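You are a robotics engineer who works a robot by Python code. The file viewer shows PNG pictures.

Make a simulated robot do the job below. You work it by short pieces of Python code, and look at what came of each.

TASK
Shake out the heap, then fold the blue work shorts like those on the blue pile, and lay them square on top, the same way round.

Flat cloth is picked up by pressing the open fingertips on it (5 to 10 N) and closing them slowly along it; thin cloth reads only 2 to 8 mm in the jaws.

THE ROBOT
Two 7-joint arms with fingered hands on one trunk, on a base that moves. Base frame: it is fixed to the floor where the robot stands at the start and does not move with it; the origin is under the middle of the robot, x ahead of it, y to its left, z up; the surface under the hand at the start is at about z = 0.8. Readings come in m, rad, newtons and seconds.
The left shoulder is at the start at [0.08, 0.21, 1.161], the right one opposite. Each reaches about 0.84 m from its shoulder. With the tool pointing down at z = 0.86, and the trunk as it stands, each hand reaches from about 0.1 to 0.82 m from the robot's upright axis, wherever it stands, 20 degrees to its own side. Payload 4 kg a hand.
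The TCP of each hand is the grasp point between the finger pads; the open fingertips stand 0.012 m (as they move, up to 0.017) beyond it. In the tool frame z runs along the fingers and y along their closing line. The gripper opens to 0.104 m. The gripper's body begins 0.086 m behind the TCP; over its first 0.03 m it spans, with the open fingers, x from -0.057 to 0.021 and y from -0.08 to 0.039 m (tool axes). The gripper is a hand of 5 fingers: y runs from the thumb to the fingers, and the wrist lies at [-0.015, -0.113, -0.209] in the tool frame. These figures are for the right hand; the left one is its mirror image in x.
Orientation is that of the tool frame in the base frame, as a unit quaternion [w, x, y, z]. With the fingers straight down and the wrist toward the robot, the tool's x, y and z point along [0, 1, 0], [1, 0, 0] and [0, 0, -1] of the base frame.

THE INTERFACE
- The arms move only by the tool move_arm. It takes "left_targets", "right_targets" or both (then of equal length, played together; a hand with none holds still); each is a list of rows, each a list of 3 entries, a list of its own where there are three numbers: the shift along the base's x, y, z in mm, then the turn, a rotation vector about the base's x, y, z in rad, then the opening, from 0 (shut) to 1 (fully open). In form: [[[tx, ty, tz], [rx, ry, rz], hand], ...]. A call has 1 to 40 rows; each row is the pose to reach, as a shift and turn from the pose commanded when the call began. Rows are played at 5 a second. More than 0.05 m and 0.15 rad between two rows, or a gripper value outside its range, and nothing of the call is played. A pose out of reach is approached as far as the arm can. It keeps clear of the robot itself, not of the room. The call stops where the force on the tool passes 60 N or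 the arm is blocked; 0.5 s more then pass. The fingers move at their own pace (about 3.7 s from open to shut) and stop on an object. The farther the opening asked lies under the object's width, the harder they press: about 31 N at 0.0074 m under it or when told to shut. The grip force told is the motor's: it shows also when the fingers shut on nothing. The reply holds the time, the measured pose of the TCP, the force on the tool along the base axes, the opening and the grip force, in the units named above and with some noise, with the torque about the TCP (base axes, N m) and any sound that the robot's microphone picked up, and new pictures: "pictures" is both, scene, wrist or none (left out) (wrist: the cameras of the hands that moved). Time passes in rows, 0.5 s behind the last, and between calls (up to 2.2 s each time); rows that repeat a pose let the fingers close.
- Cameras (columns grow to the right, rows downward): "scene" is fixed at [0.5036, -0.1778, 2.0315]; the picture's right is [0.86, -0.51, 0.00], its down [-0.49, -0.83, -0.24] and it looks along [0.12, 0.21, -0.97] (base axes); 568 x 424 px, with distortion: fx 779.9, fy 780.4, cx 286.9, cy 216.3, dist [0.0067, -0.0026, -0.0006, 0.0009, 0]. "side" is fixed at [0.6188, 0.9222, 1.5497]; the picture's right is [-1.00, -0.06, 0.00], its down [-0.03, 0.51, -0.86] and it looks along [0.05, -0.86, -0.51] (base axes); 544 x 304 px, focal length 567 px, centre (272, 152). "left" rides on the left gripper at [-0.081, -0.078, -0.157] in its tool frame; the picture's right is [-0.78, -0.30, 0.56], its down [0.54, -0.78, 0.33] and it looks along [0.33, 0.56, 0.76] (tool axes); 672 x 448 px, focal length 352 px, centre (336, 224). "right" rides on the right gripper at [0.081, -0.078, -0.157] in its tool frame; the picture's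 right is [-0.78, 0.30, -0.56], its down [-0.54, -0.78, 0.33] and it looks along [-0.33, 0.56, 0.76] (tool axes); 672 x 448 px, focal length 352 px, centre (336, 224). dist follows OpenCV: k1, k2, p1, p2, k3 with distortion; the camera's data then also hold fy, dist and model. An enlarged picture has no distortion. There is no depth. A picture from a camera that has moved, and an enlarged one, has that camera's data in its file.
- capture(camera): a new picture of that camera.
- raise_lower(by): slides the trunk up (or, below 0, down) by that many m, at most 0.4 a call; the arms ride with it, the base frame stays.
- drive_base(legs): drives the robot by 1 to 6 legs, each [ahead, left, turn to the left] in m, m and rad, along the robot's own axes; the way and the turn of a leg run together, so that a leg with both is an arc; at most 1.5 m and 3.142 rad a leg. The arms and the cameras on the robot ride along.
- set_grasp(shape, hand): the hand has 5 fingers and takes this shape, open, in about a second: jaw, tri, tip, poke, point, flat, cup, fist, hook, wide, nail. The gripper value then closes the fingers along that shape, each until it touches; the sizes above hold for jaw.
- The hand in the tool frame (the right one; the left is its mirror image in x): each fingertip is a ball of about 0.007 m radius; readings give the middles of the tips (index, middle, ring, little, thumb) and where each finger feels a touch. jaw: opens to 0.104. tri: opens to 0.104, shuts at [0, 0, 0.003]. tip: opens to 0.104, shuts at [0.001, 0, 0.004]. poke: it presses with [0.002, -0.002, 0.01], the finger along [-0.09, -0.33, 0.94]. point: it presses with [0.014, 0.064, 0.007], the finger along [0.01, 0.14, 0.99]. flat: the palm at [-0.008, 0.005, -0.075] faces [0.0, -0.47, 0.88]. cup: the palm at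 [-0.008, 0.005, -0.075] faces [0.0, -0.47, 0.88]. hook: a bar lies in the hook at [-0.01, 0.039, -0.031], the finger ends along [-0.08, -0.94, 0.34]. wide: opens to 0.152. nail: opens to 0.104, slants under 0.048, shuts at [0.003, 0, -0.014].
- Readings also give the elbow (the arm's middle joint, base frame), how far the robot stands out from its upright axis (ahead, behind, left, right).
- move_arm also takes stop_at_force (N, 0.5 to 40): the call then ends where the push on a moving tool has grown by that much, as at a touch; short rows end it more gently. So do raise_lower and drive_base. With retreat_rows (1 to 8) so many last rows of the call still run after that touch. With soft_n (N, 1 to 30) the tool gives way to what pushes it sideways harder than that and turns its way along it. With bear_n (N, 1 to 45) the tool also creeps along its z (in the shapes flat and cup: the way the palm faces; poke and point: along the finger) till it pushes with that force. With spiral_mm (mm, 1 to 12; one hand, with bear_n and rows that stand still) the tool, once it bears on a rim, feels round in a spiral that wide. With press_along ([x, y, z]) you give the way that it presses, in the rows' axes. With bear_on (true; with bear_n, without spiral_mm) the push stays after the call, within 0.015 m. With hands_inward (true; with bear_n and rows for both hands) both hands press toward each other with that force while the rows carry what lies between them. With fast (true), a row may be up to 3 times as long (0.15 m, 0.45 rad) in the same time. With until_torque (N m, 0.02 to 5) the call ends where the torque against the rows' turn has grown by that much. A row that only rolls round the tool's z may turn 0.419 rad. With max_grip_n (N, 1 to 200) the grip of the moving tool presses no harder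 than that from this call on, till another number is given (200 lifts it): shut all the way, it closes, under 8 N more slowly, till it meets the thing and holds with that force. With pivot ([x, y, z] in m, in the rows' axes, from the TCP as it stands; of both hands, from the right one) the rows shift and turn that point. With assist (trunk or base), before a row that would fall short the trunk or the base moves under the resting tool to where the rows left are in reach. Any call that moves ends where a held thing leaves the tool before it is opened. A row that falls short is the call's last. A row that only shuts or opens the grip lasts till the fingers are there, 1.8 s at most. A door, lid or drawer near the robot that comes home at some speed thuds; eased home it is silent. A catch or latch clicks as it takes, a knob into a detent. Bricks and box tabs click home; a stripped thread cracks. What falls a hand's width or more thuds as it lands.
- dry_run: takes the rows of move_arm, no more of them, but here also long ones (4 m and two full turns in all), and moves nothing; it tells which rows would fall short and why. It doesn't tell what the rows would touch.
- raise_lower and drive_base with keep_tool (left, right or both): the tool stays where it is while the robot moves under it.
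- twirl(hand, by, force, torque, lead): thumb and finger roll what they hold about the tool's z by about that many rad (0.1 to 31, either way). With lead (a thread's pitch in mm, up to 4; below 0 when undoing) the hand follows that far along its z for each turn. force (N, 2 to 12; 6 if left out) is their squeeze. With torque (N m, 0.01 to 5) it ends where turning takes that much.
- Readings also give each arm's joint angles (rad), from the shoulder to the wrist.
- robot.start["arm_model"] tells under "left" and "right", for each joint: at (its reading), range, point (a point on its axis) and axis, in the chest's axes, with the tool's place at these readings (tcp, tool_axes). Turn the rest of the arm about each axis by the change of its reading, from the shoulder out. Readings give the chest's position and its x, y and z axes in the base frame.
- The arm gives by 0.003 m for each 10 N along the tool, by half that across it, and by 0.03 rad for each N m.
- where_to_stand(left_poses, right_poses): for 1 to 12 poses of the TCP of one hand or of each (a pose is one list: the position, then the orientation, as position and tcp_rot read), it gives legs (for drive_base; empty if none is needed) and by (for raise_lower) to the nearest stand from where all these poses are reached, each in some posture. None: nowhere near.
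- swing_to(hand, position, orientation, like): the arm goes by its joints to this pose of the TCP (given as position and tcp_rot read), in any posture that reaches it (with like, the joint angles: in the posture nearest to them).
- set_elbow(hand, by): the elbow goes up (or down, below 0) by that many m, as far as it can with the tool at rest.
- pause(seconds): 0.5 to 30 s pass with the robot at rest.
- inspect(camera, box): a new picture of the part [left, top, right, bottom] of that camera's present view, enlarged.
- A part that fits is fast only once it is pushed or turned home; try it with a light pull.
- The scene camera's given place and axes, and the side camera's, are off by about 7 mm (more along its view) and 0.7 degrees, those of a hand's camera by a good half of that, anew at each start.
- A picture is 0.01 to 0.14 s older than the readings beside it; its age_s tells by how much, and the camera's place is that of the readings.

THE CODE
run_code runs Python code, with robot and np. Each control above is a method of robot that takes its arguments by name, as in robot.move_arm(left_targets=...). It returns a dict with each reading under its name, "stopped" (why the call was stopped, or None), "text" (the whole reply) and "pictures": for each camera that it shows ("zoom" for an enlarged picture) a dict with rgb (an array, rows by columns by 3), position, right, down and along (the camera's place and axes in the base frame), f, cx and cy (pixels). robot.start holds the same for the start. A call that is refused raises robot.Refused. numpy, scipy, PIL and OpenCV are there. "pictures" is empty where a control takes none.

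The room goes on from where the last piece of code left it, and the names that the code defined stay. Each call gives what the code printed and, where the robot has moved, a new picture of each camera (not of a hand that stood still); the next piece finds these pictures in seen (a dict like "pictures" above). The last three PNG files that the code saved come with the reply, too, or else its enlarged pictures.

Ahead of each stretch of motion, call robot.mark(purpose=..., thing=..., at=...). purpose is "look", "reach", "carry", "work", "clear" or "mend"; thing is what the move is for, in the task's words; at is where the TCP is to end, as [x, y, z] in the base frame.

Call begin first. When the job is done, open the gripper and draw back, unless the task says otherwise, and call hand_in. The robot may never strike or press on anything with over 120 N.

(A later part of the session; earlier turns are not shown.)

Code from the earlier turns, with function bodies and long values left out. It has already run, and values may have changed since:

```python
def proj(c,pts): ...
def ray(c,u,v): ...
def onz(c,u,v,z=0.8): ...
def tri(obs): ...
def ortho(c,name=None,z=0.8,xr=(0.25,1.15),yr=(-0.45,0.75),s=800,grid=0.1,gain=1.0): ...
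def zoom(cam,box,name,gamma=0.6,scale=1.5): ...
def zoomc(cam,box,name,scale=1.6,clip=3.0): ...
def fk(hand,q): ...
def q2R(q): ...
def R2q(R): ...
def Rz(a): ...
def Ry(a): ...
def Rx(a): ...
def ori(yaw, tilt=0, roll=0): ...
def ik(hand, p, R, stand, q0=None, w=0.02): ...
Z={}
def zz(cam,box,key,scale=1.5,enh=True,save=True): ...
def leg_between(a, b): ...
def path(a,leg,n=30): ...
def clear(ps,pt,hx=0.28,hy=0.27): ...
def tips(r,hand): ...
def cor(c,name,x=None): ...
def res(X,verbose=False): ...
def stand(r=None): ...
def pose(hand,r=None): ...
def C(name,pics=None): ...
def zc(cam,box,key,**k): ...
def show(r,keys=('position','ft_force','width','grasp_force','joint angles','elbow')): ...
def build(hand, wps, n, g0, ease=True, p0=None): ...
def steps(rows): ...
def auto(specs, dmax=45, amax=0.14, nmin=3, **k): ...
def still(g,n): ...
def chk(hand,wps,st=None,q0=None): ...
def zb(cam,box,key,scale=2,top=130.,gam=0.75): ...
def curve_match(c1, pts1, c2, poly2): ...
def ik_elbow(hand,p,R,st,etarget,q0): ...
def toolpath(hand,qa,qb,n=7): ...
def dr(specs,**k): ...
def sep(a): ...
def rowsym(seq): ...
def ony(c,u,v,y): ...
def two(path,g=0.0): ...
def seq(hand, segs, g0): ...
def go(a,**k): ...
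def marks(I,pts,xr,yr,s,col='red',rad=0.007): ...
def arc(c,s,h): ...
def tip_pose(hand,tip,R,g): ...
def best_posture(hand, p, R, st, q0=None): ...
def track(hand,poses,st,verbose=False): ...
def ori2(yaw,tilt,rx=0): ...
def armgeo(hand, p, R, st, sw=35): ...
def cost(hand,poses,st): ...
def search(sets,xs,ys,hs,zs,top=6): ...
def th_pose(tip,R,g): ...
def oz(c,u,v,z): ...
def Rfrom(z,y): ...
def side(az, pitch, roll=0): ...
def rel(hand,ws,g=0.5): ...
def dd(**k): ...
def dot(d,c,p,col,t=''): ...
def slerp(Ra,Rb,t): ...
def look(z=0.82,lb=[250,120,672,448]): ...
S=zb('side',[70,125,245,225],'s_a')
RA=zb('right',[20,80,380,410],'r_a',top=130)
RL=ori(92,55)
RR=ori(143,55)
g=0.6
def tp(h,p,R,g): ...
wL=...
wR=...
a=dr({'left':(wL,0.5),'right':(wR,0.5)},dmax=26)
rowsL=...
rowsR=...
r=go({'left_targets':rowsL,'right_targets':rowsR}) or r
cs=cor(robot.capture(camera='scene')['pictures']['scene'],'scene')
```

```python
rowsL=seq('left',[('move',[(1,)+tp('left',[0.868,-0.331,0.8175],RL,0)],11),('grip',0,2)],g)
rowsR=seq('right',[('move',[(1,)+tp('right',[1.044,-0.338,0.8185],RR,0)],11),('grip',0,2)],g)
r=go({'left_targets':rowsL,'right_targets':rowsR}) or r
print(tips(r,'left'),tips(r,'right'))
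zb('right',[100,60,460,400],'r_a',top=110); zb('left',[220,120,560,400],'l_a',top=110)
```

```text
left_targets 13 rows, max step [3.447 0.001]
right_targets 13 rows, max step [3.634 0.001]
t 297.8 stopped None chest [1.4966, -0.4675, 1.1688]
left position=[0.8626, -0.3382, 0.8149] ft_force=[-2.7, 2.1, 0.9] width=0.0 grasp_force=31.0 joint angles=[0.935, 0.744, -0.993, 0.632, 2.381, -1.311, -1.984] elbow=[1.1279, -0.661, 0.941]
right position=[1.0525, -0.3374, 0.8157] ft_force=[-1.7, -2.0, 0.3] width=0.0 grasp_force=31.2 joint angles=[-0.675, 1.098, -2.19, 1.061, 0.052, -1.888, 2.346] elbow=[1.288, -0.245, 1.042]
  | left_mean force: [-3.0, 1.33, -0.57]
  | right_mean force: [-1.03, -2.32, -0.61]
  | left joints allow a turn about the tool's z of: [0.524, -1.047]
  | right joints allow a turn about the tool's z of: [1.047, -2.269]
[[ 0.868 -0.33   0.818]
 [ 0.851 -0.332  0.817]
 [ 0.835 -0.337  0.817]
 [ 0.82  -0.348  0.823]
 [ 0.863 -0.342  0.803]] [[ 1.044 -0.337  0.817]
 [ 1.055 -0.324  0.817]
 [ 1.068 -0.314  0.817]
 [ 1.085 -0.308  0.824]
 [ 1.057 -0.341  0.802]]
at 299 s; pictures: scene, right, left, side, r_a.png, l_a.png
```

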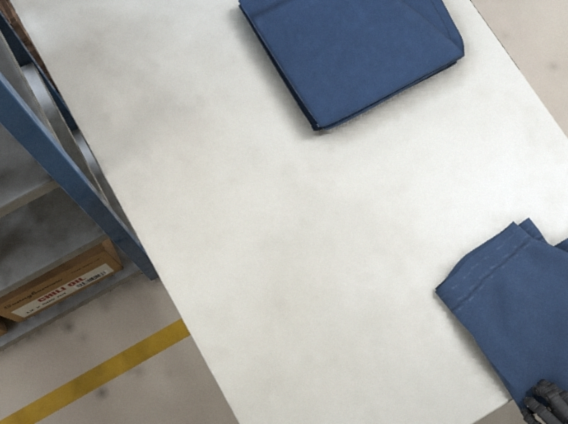

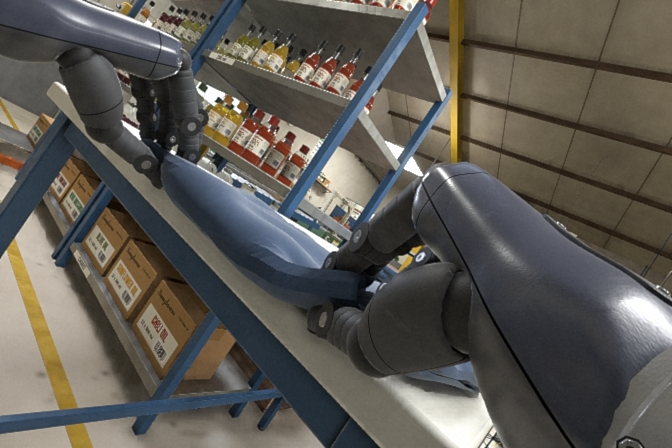

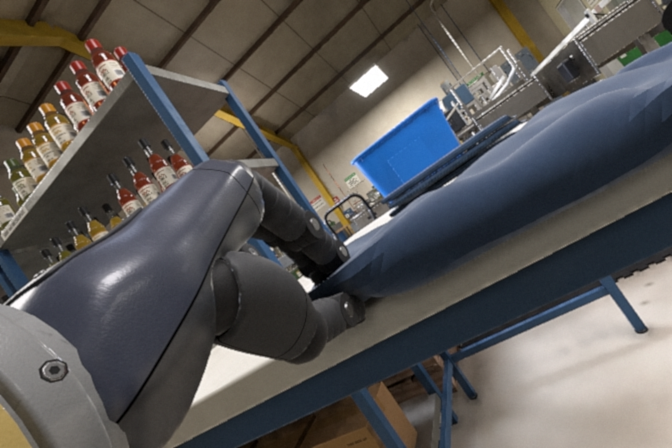

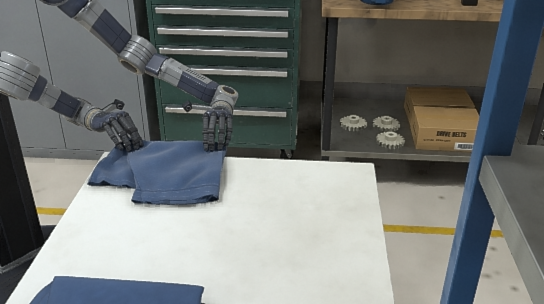

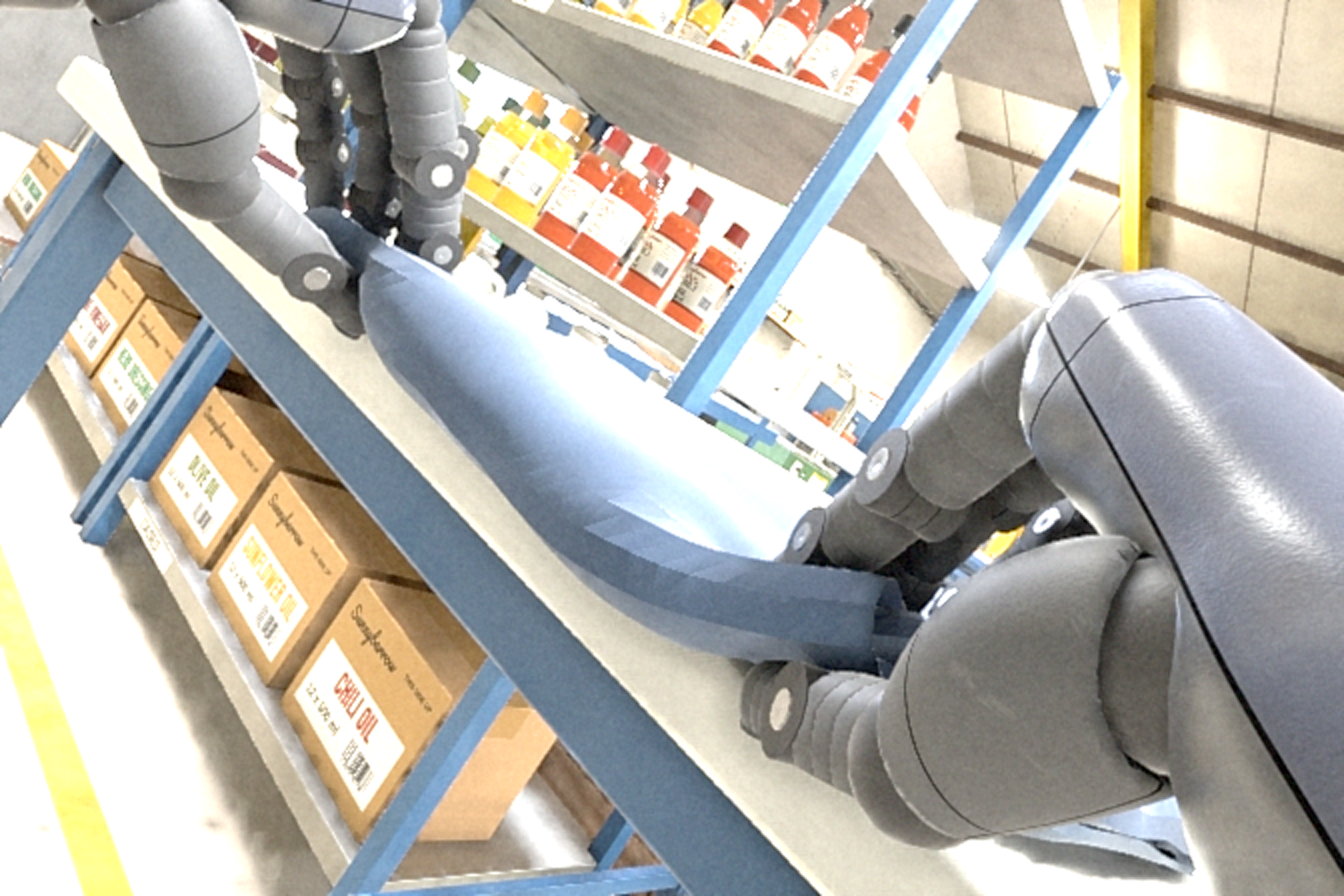

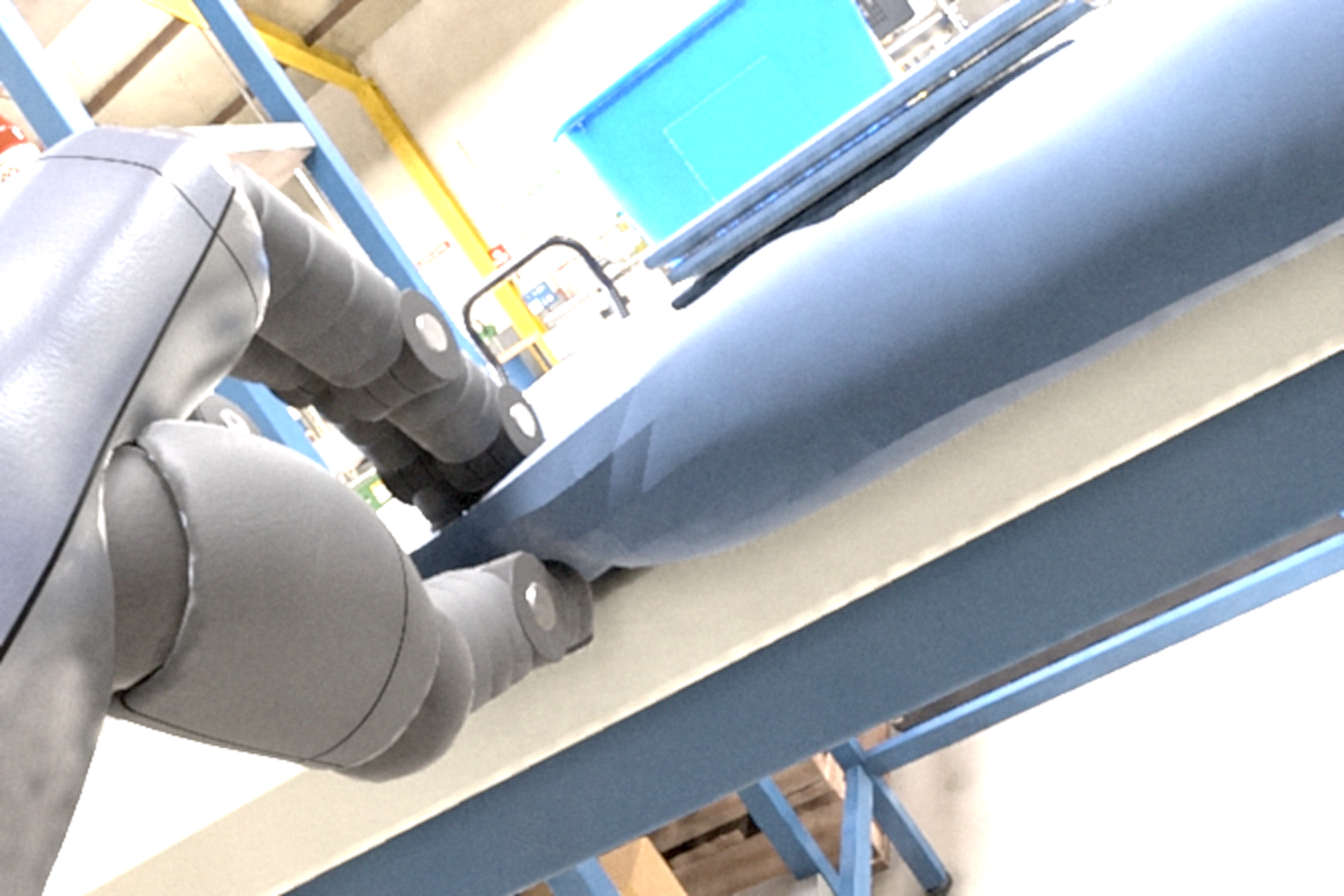

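```python
I=np.array([(0.817,-0.36),(1.085,-0.365),(0.807,-0.122),(0.988,-0.099),(1.115,-0.165)]); Pp=np.array([(0.786,0.188),(1.057,0.183),(0.787,0.448),(0.978,0.448),(1.073,0.373)])
def fit2(A,B):
    a,b=A-A.mean(0),B-B.mean(0); th=np.arctan2((a[:,0]*b[:,1]-a[:,1]*b[:,0]).sum(),(a*b).sum()); M=np.array([[np.cos(th),-np.sin(th)],[np.sin(th),np.cos(th)]])
    f=lambda p:(np.array(p)-A.mean(0))@M.T+B.mean(0); return f,np.degrees(th),f(A)-B
f,th,res=fit2(I,Pp); print(th,np.round(res,3)); PL=f(pose('left')[0][:2]); PR=f(pose('right')[0][:2]); print(PL,PR)
rng=np.array(robot.start['arm_model']['left']['range']); rngR=np.array(robot.start['arm_model']['right']['range'])
def RLo(a): return Rx(-a)@ori(90,55)
def RRo(a): return Rx(-a)@ori(141,55)
def traj(h):
    P=PL if h=='left' else PR; Ro=RLo if h=='left' else RRo
    return [(np.r_[P+[0,dy],z],Ro(a)) for dy,z,a in [(0.24,1.11,30),(0.18,1.04,24),(0.11,0.97,15),(0.05,0.905,6),(0,0.866,0),(-0.06,0.87,0),(-0.1,0.95,15)]]
def score(st):
    out=[]
    for h in ['left','right']:
        q=np.array(r[h+'_joint angles']); m=9; em=0; ez=9
        for P,R_ in traj(h)[::-1]:
            q,e,er,pts=ik(h,P,R_,st,q0=q); G=rng if h=='left' else rngR
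            m=min(m,np.min(np.minimum(q-G[:,0],G[:,1]-q))); em=max(em,e); ez=min(ez,pts[3][2])
        out+= [round(m,2),round(em,3),round(ez,2)]
    return out
for st in [(1.49,0.08,143,1.17),(1.49,0.08,143,1.22),(1.49,0.03,140,1.17),(1.49,0.03,140,1.22),(1.48,0.0,135,1.17),(1.48,0.0,135,1.22),(1.48,-0.06,128,1.17),(1.48,-0.06,128,1.22),(1.47,-0.02,130,1.2)]:
    print(st,score(st))
```

```text
-2.879105388790304 [[-0.002  0.01 ]
 [-0.006 -0.004]
 [-0.001 -0.012]
 [-0.01   0.002]
 [ 0.018  0.004]]
[0.831 0.217] [1.02  0.208]
(1.49, 0.08, 143, 1.17) [np.float64(0.35), np.float64(0.0), np.float64(0.97), np.float64(0.08), np.float64(0.0), np.float64(1.07)]
(1.49, 0.08, 143, 1.22) [np.float64(0.28), np.float64(0.0), np.float64(1.02), np.float64(0.14), np.float64(0.0), np.float64(1.09)]
(1.49, 0.03, 140, 1.17) [np.float64(0.03), np.float64(0.0), np.float64(0.96), np.float64(0.12), np.float64(0.0), np.float64(1.07)]
(1.49, 0.03, 140, 1.22) [np.float64(0.15), np.float64(0.0), np.float64(1.01), np.float64(0.17), np.float64(0.0), np.float64(1.09)]
(1.48, 0.0, 135, 1.17) [np.float64(0.2), np.float64(0.0), np.float64(0.95), np.float64(0.16), np.float64(0.0), np.float64(1.08)]
(1.48, 0.0, 135, 1.22) [np.float64(0.28), np.float64(0.0), np.float64(1.0), np.float64(0.21), np.float64(0.0), np.float64(1.1)]
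(1.48, -0.06, 128, 1.17) [np.float64(0.03), np.float64(0.003), np.float64(0.94), np.float64(0.22), np.float64(0.0), np.float64(1.09)]
(1.48, -0.06, 128, 1.22) [np.float64(0.03), np.float64(0.001), np.float64(0.99), np.float64(0.27), np.float64(0.0), np.float64(1.1)]
(1.47, -0.02, 130, 1.2) [np.float64(0.4), np.float64(0.0), np.float64(0.96), np.float64(0.23), np.float64(0.0), np.float64(1.09)]
at 299 s; pictures: none, as the robot has not moved
```

```python
for st in [(1.478,0.0,132,1.17),(1.478,0.02,134,1.17),(1.475,0.01,131,1.17)]: print(st,score(st))
TS=(1.477,0.015,133.0)
cur=r['robot x, y, heading']; print(cur)
dth=np.degrees(cur[2])%360-TS[2]
def back(P,R_):
    v=Rz(dth)@np.array([P[0]-TS[0],P[1]-TS[1],0]); return np.array([cur[0]+v[0],cur[1]+v[1],P[2]]),Rz(dth)@R_
eL=back(*traj('left')[0]); eR=back(*traj('right')[0]); print(eL[0],eR[0])
pl,Rl=pose('left'); pr,Rr=pose('right')
def liftw(p,R_,e):
    return [(0.15,p+[0,0.004,0.04],slerp(R_,e[1],0.12),0),(0.45,p+[0,0.05,0.15],slerp(R_,e[1],0.5),0),(0.75,p+(e[0]-p)*[0.3,0.68,0.85],slerp(R_,e[1],0.85),0),(1,e[0],e[1],0)]
a=dr({'left':(liftw(pl,Rl,eL),0),'right':(liftw(pr,Rr,eR),0)},dmax=28); print(np.round(sep(a),3))
```

```text
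(1.478, 0.0, 132, 1.17) [np.float64(0.38), np.float64(0.0), np.float64(0.94), np.float64(0.19), np.float64(0.0), np.float64(1.08)]
(1.478, 0.02, 134, 1.17) [np.float64(0.44), np.float64(0.0), np.float64(0.95), np.float64(0.16), np.float64(0.0), np.float64(1.08)]
(1.475, 0.01, 131, 1.17) [np.float64(0.37), np.float64(0.0), np.float64(0.94), np.float64(0.19), np.float64(0.0), np.float64(1.08)]
[1.5023, -0.4683, 2.498]
[ 0.788 -0.147  1.11 ] [ 0.977 -0.122  1.11 ]
23 ['every row is in reach']
[0.19 0.19 0.19 0.19 0.19 0.19 0.19 0.19 0.19 0.19 0.19 0.19 0.19 0.19 0.19 0.19 0.19 0.19 0.19 0.19 0.19 0.19 0.19]
at 301 s; pictures: scene, side
```

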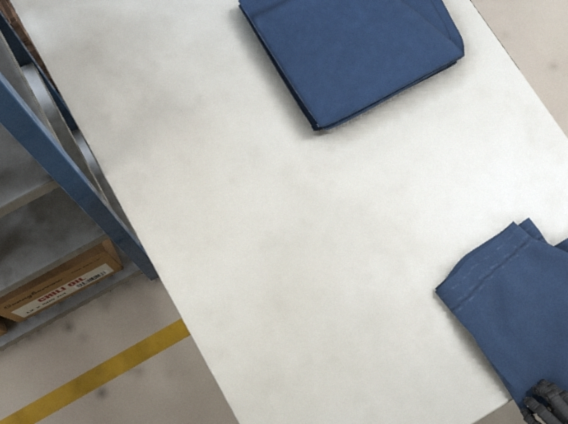

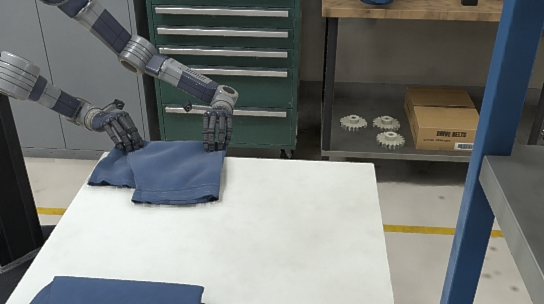

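```python
robot.mark(purpose='carry',thing='folded blue work shorts to the blue pile',at=[0.831,0.217,0.866])
r=go(a) or r
zb('side',[50,20,310,220],'s_a')
```

```text
left_targets 23 rows, max step [25.236  0.039]
right_targets 23 rows, max step [27.25   0.039]
t 306.2 stopped None chest [1.4953, -0.4653, 1.1689]
left position=[0.7881, -0.1459, 1.1082] ft_force=[0.0, 1.7, -2.5] width=0.0 grasp_force=31.5 joint angles=[0.449, 1.621, -1.211, 0.579, 1.997, -0.956, -0.792] elbow=[1.012, -0.55, 1.177]
right position=[0.9769, -0.1216, 1.1088] ft_force=[-1.1, -3.3, -2.1] width=0.0 grasp_force=31.0 joint angles=[0.337, 1.813, -1.674, 1.653, 0.497, -1.093, 1.976] elbow=[1.414, 0.001, 1.243]
  | left joints allow a turn about the tool's z of: [0.175, -0.873]
  | right joints allow a turn about the tool's z of: [2.094, -0.524]
at 306 s; pictures: scene, right, left, side, s_a.png
```

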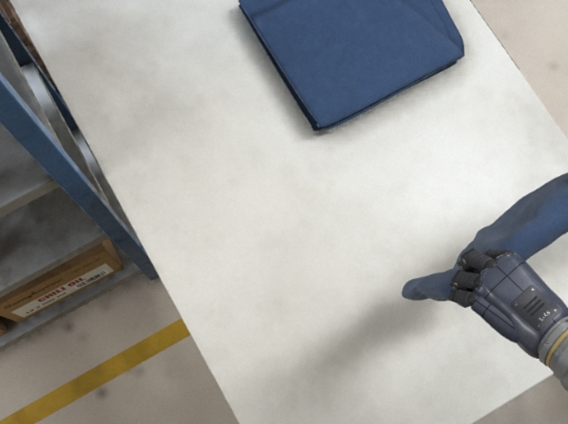

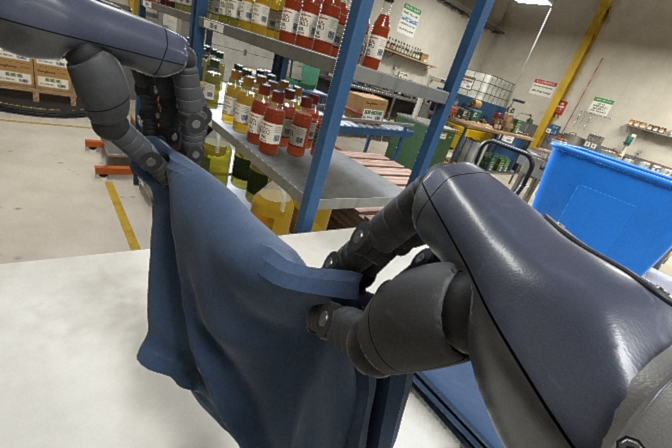

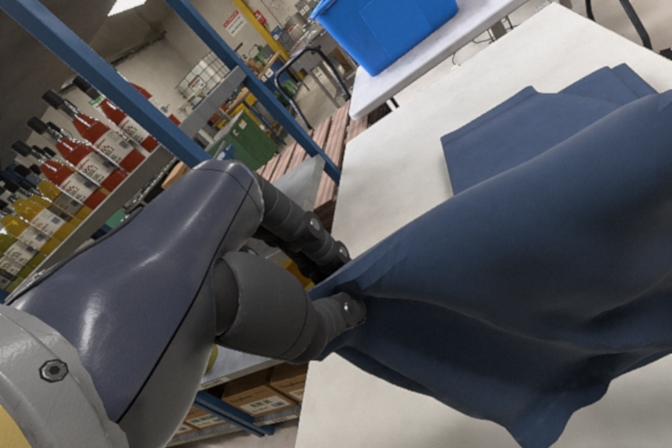

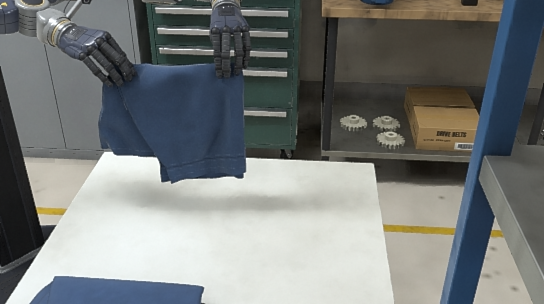

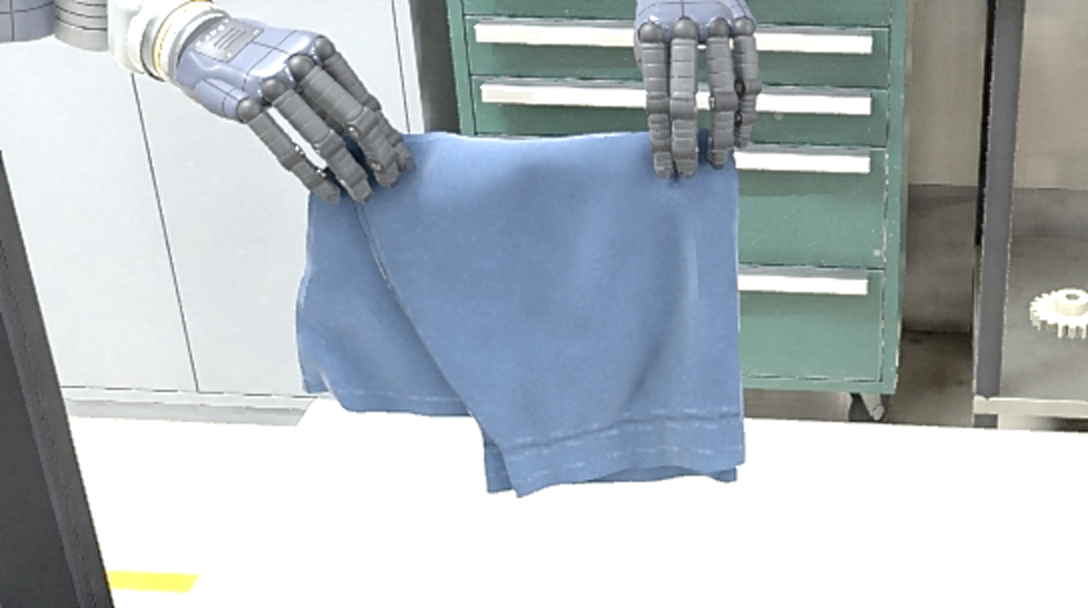

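```python
S=Z['s_a']
for y in [-0.135,-0.11]: print(y,ony(S,520,495,y),ony(S,735,481,y),ony(S,350,410,y))
print(tri([(S,735,481),(C('scene'),404,294)]))
cur=r['robot x, y, heading']
leg=leg_between((cur[0],cur[1],cur[2]%(2*np.pi)),(TS[0],TS[1],np.radians(TS[2]))); print(leg, r['stands out'])
```

```text
-0.135 [ 0.914 -0.135  0.842] [ 0.753 -0.135  0.861] [ 1.033 -0.135  0.91 ]
-0.11 [ 0.907 -0.11   0.858] [ 0.75  -0.11   0.877] [ 1.023 -0.11   0.925]
(array([ 0.75 , -0.11 ,  0.877]), [0.0002091365021628915, 0.00020913650216297913])
[0.34226444870222067, -0.34305171553721764, -0.17671209484754202] [0.8, 0.27, 0.43, 0.39]
at 306 s; pictures: none, as the robot has not moved
```

```python
print(np.round(path((cur[0],cur[1],cur[2]),leg,5),3))
r=robot.raise_lower(by=0.03); show(r)
r=robot.drive_base(legs=[leg]); show(r); print(r['robot x, y, heading'])
```

```text
[[ 1.502 -0.468  2.498]
 [ 1.488 -0.348  2.454]
 [ 1.479 -0.227  2.41 ]
 [ 1.475 -0.106  2.365]
 [ 1.477  0.015  2.321]]
t 308.0 stopped None chest [1.4946, -0.4647, 1.1964]
left position=[0.7863, -0.1452, 1.1368] ft_force=[-0.2, 1.5, -2.3] width=0.0 grasp_force=31.1 joint angles=[0.445, 1.634, -1.237, 0.567, 2.03, -0.955, -0.803] elbow=[1.012, -0.549, 1.209]
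right position=[0.9758, -0.121, 1.1382] ft_force=[0.4, -1.2, -2.0] width=0.0 grasp_force=31.1 joint angles=[0.335, 1.827, -1.679, 1.649, 0.51, -1.087, 1.981] elbow=[1.414, 0.0, 1.275]
t 311.6 stopped None chest [1.4686, 0.02, 1.1964]
left position=[0.8278, 0.4578, 1.1381] ft_force=[-1.0, 1.1, -2.6] width=0.0 grasp_force=30.9 joint angles=[0.45, 1.635, -1.239, 0.576, 2.028, -0.953, -0.796] elbow=[0.978, 0.02, 1.209]
right position=[1.018, 0.4487, 1.1388] ft_force=[-0.2, -3.1, -1.7] width=0.0 grasp_force=31.1 joint angles=[0.337, 1.829, -1.677, 1.651, 0.511, -1.087, 1.979] elbow=[1.47, 0.492, 1.275]
[1.4742, 0.0176, 2.326]
at 312 s; pictures: scene, right, left, side
```

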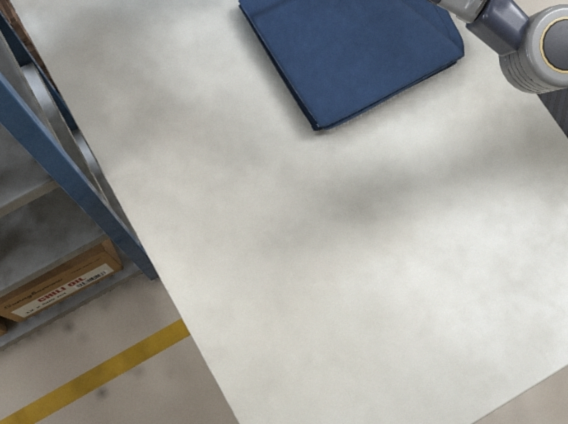

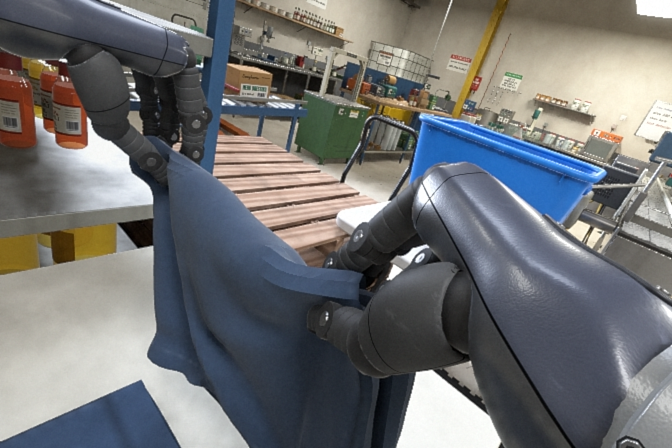

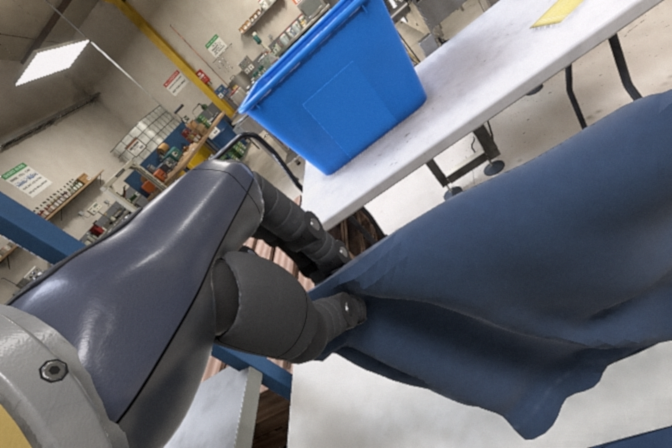

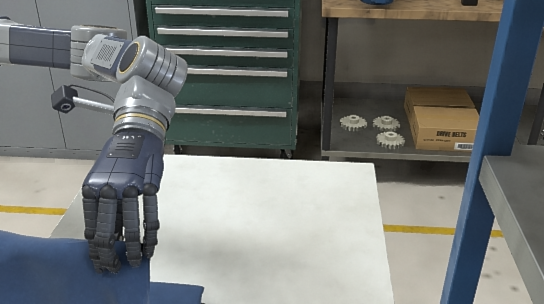

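```python
def layw(P,Ro):
    return [(s,np.r_[P+[0,dy],z],Ro(a_),0) for s,dy,z,a_ in [(0.16,0.224,1.085,28),(0.38,0.177,1.022,22),(0.64,0.10,0.958,13),(0.86,0.038,0.906,5),(1,0.009,0.876,0)]]
a=dr({'left':(layw(PL,RLo),0),'right':(layw(PR,RRo),0)},dmax=24); print(np.round(sep(a),3))
r=go(a) or r
```

```text
21 ['every row is in reach']
[0.19 0.19 0.19 0.19 0.19 0.19 0.19 0.19 0.19 0.19 0.19 0.19 0.19 0.19 0.19 0.19 0.19 0.19 0.19 0.19 0.19]
left_targets 21 rows, max step [23.485  0.037]
right_targets 21 rows, max step [23.485  0.037]
t 319.1 stopped None chest [1.4686, 0.0178, 1.1961]
left position=[0.8308, 0.2251, 0.8758] ft_force=[-3.0, 3.9, -1.4] width=0.0 grasp_force=31.1 joint angles=[1.08, 0.716, -0.949, 0.812, 2.286, -1.203, -1.848] elbow=[1.087, -0.134, 0.962]
right position=[1.0205, 0.2167, 0.876] ft_force=[-0.2, -1.1, 0.7] width=0.0 grasp_force=30.6 joint angles=[-0.565, 1.148, -2.131, 1.164, -0.124, -1.772, 2.231] elbow=[1.305, 0.304, 1.083]
  | left joints allow a turn about the tool's z of: [1.222, -1.047]
  | right joints allow a turn about the tool's z of: [1.222, -2.094]
at 319 s; pictures: scene, right, left, side
```

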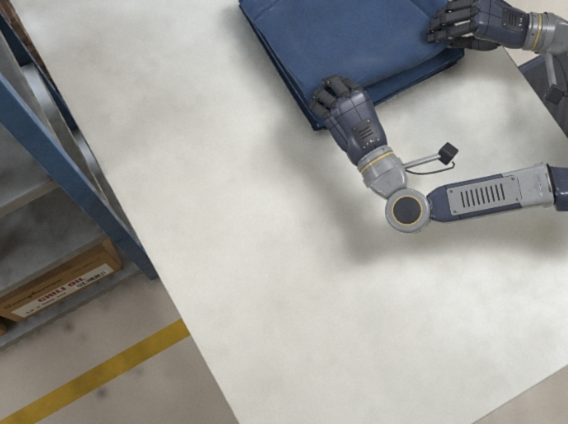

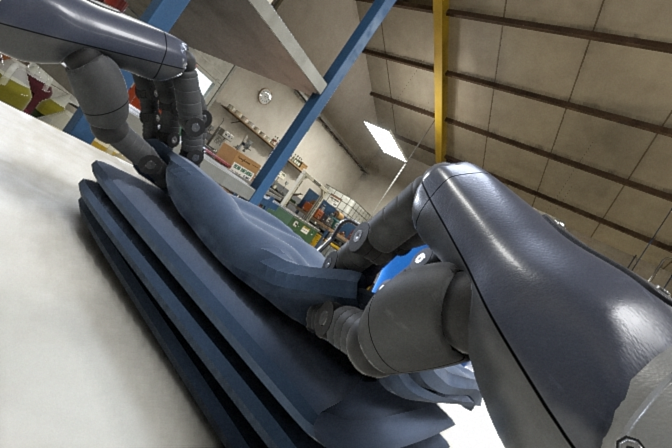

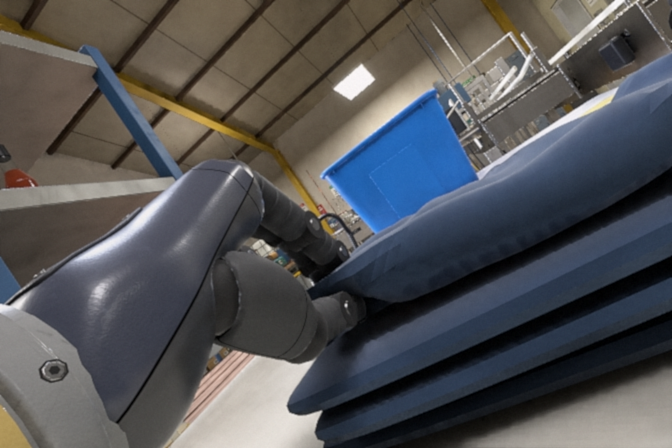

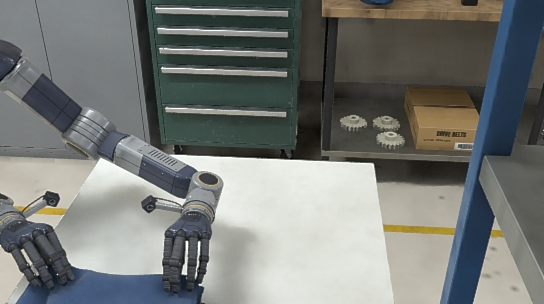

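```python
SC=zb('scene',[220,0,490,150],'sc_a',top=110)
ortho(SC,'o.png',z=0.865,xr=(0.74,1.12),yr=(0.13,0.47),s=2200,grid=0.05,gain=1.0)
RA=zb('right',[250,250,560,448],'r_a',top=110)
```

```text
at 319 s; pictures: sc_a.png, o.png, r_a.png
```

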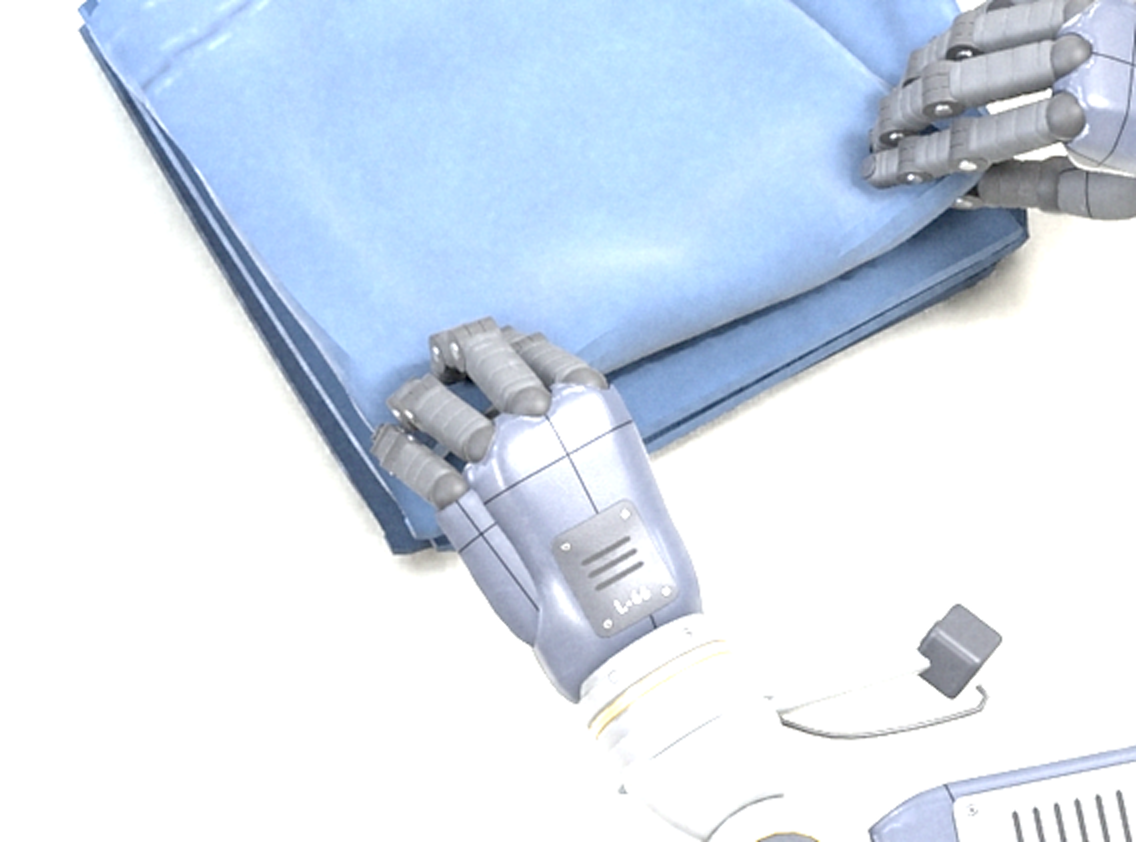

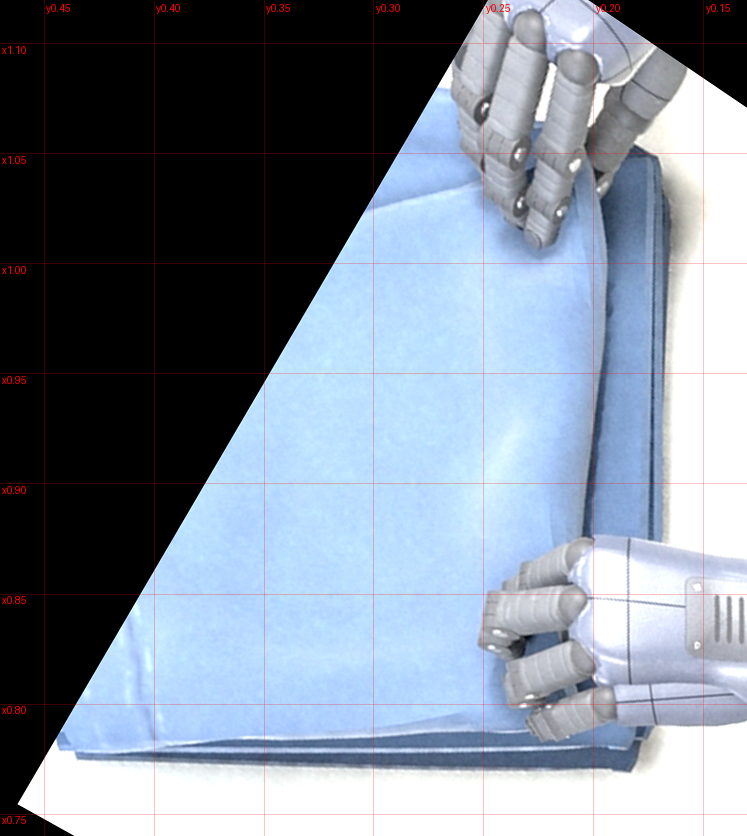

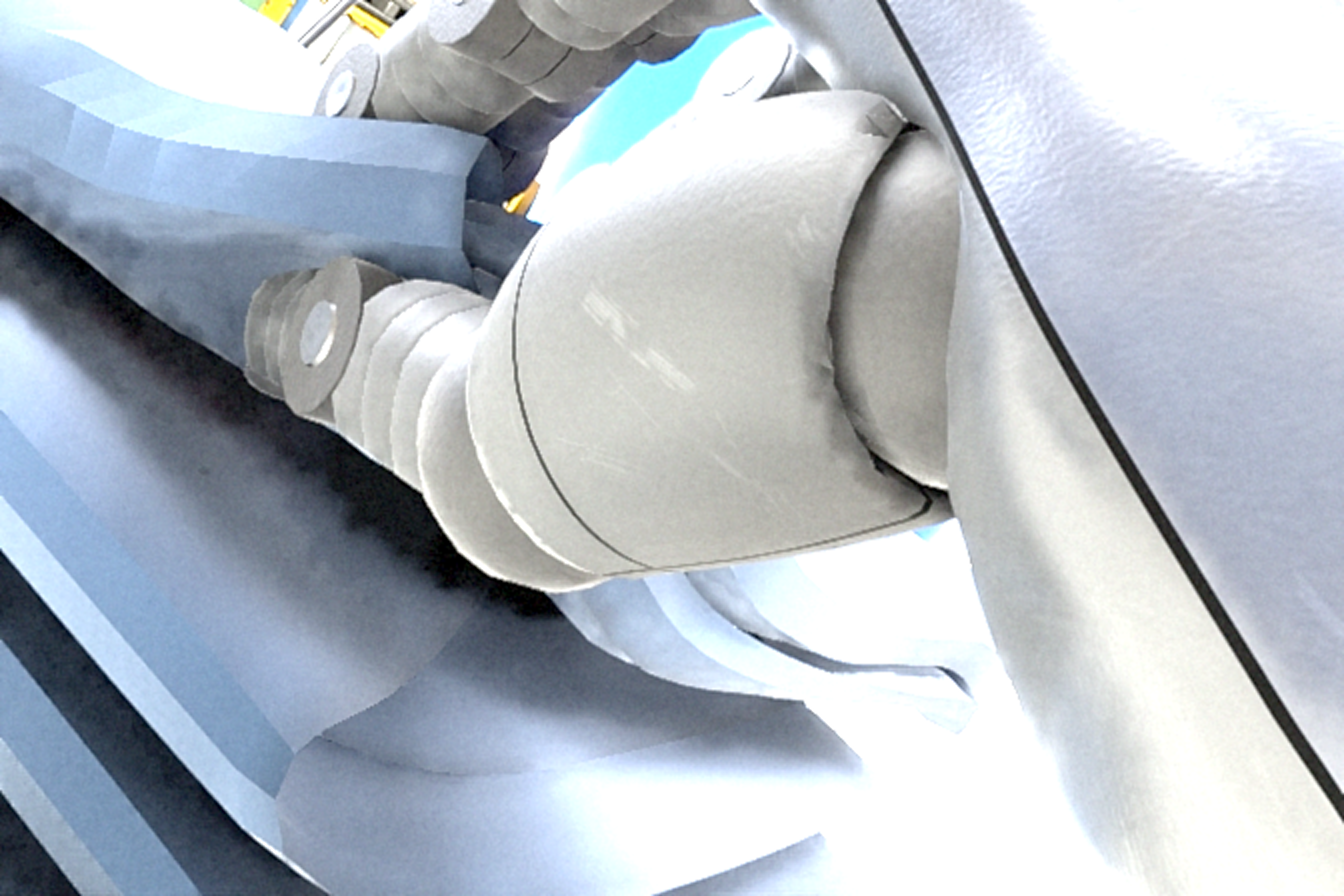

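```python
rowsL=seq('left',[('move',[(1,[0.831,0.2115,0.8645],RLo(0),0)],4)],0)
rowsR=seq('right',[('move',[(1,[1.021,0.2085,0.8645],RRo(0),0)],4)],0)
r=go({'left_targets':rowsL,'right_targets':rowsR}) or r
print(tips(r,'left'),tips(r,'right'))
SC=zb('scene',[220,0,490,150],'sc_a',top=110)
ortho(SC,'o.png',z=0.86,xr=(0.74,1.12),yr=(0.13,0.47),s=2200,grid=0.05,gain=1.0)
```

```text
left_targets 4 rows, max step [5.245 0.001]
right_targets 4 rows, max step [4.192 0.001]
t 320.3 stopped None chest [1.4696, 0.0175, 1.1962]
left position=[0.8319, 0.2118, 0.8661] ft_force=[-2.6, 4.0, 0.6] width=0.0 grasp_force=30.6 joint angles=[1.091, 0.705, -0.937, 0.771, 2.288, -1.251, -1.89] elbow=[1.091, -0.135, 0.96]
right position=[1.0213, 0.2076, 0.8655] ft_force=[-1.0, -0.4, 2.9] width=0.0 grasp_force=31.2 joint angles=[-0.604, 1.115, -2.121, 1.108, -0.131, -1.768, 2.239] elbow=[1.306, 0.293, 1.074]
  | left_touch: [-, -, -, -, [-0.0047, -0.016, 0.0126]]
  | right_touch: [-, -, -, -, [0.0048, -0.0157, 0.0123]]
  | left joints allow a turn about the tool's z of: [1.222, -1.047]
  | right joints allow a turn about the tool's z of: [1.222, -2.094]
[[0.839 0.22  0.868]
 [0.825 0.219 0.869]
 [0.804 0.212 0.866]
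 [0.789 0.203 0.875]
 [0.833 0.207 0.855]] [[1.011 0.208 0.868]
 [1.02  0.218 0.866]
 [1.037 0.229 0.866]
 [1.055 0.235 0.874]
 [1.024 0.204 0.856]]
at 320 s; pictures: scene, right, left, side, sc_a.png, o.png
```

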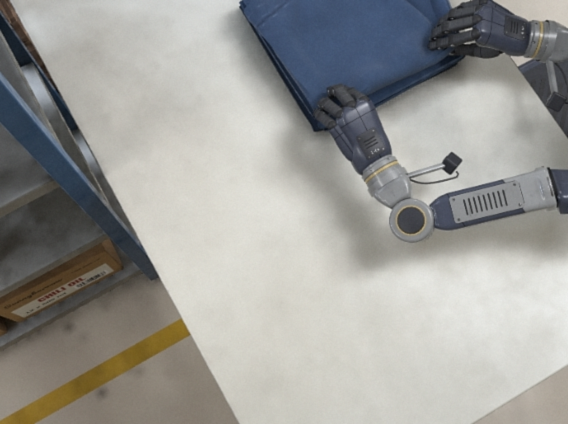

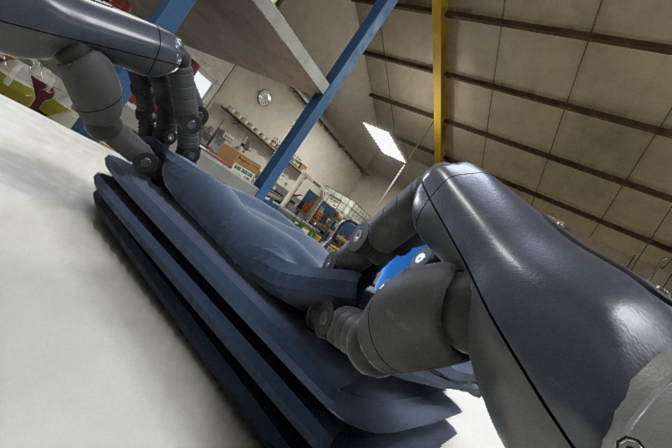

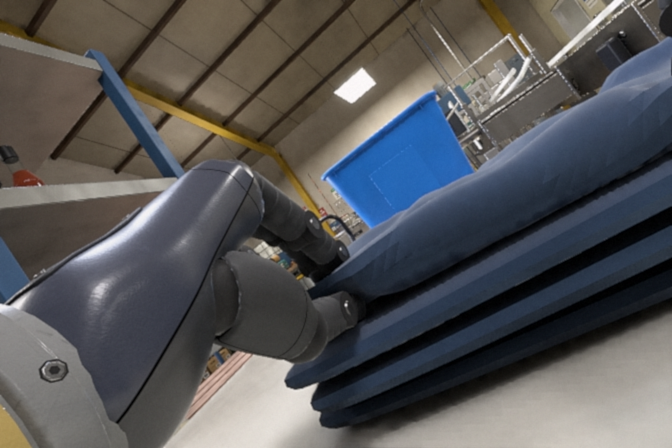

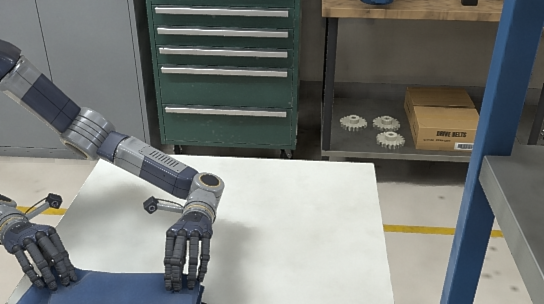

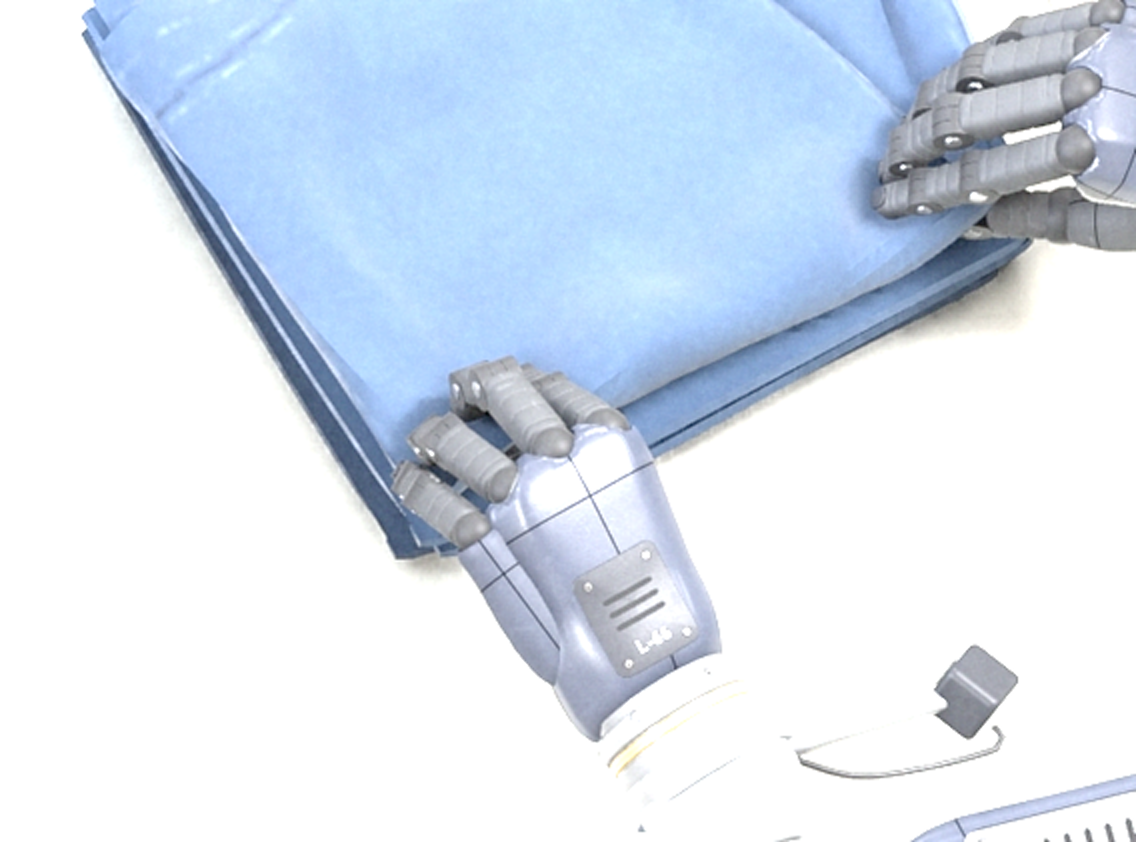

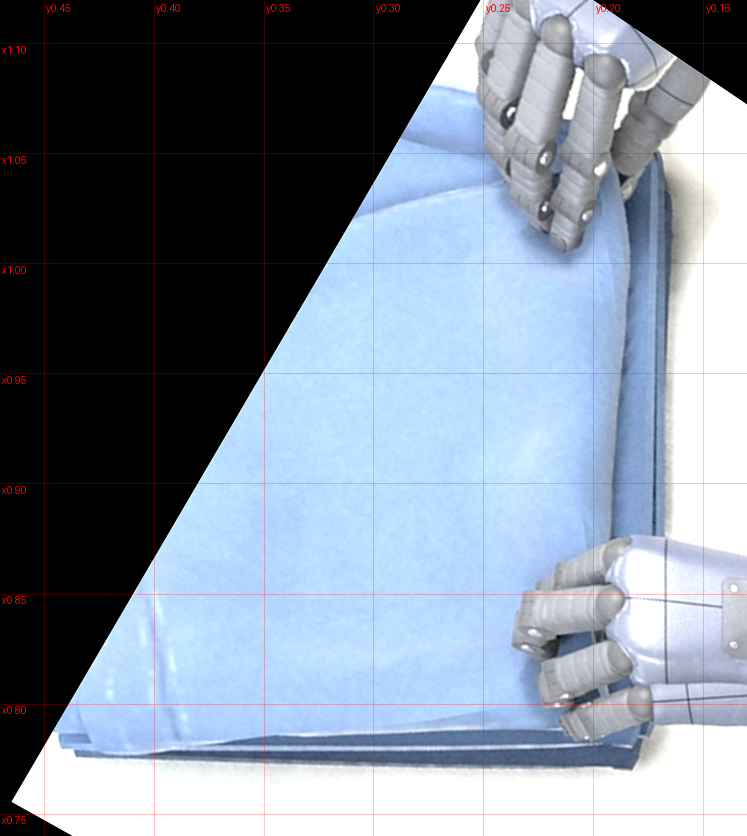

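```python
robot.mark(purpose='clear',thing='folded blue work shorts on the pile',at=[0.84,0.10,0.99])
def relw(h,yaw):
    sx=0.006 if h=='right' else -0.006
    p,R_=pose(h); idx=p+R_@np.array([sx,0.007,0.0035]); W=[]
    for s,tilt,g_,zt in [(0.2,50,0.08,0.8615),(0.4,36,0.17,0.861),(0.6,24,0.27,0.861),(0.8,14,0.37,0.861),(1,8,0.47,0.8605)]:
        Rk=ori(yaw,tilt); P=tip_pose(h,idx,Rk,g_)[0]; th_=P+Rk@np.array([0,-(0.008+0.052*g_),0.003]); P[2]+=zt-th_[2]
        W.append((s,P,Rk,g_)); print(h,'thumb',np.round(P+Rk@np.array([0,-(0.008+0.052*g_),0.003]),3),'index',np.round(P+Rk@np.array([sx,0.007+0.051*g_,0.0035]),3))
    return W
wL,wR=relw('left',90),relw('right',141)
rowsL=seq('left',[('move',wL,15)],0.02); rowsR=seq('right',[('move',wR,15)],0.02)
print([round(x[2],2) for x in rowsL])
r=go({'left_targets':rowsL,'right_targets':rowsR}) or r
print(tips(r,'left'),tips(r,'right'))
```

```text
left thumb [0.832 0.203 0.862] index [0.838 0.219 0.879]
left thumb [0.832 0.192 0.861] index [0.838 0.219 0.88 ]
left thumb [0.832 0.179 0.861] index [0.838 0.219 0.878]
left thumb [0.832 0.167 0.861] index [0.838 0.219 0.873]
left thumb [0.832 0.156 0.86 ] index [0.838 0.219 0.869]
right thumb [1.028 0.202 0.862] index [1.012 0.207 0.879]
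right thumb [1.037 0.195 0.861] index [1.012 0.207 0.88 ]
right thumb [1.047 0.187 0.861] index [1.012 0.207 0.878]
right thumb [1.056 0.179 0.861] index [1.012 0.207 0.873]
right thumb [1.065 0.172 0.86 ] index [1.012 0.207 0.869]
[0.03, 0.04, 0.06, 0.09, 0.12, 0.16, 0.2, 0.24, 0.28, 0.32, 0.36, 0.39, 0.42, 0.45, 0.47]
left_targets 15 rows, max step [2.426 0.109]
right_targets 15 rows, max step [2.462 0.11 ]
t 323.8 stopped None chest [1.4686, 0.0176, 1.1972]
left position=[0.8311, 0.1872, 0.867] ft_force=[0.3, 0.6, 1.3] width=0.0488 grasp_force=0.0 joint angles=[1.161, 1.115, -1.4, 1.164, 1.707, -1.018, -0.97] elbow=[1.019, -0.179, 1.062]
right position=[1.0396, 0.1927, 0.8669] ft_force=[-0.9, -0.9, -0.6] width=0.0488 grasp_force=0.1 joint angles=[-0.36, 1.281, -1.717, 1.347, 0.522, -1.47, 1.751] elbow=[1.32, 0.364, 1.114]
  | left joints allow a turn about the tool's z of: [1.222, -3.84]
  | right joints allow a turn about the tool's z of: [1.571, -1.222]
[[0.837 0.219 0.867]
 [0.82  0.219 0.867]
 [0.803 0.219 0.872]
 [0.788 0.217 0.883]
 [0.831 0.154 0.86 ]] [[1.011 0.207 0.867]
 [1.022 0.221 0.867]
 [1.032 0.234 0.872]
 [1.042 0.246 0.884]
 [1.064 0.172 0.859]]
at 324 s; pictures: scene, right, left, side
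```

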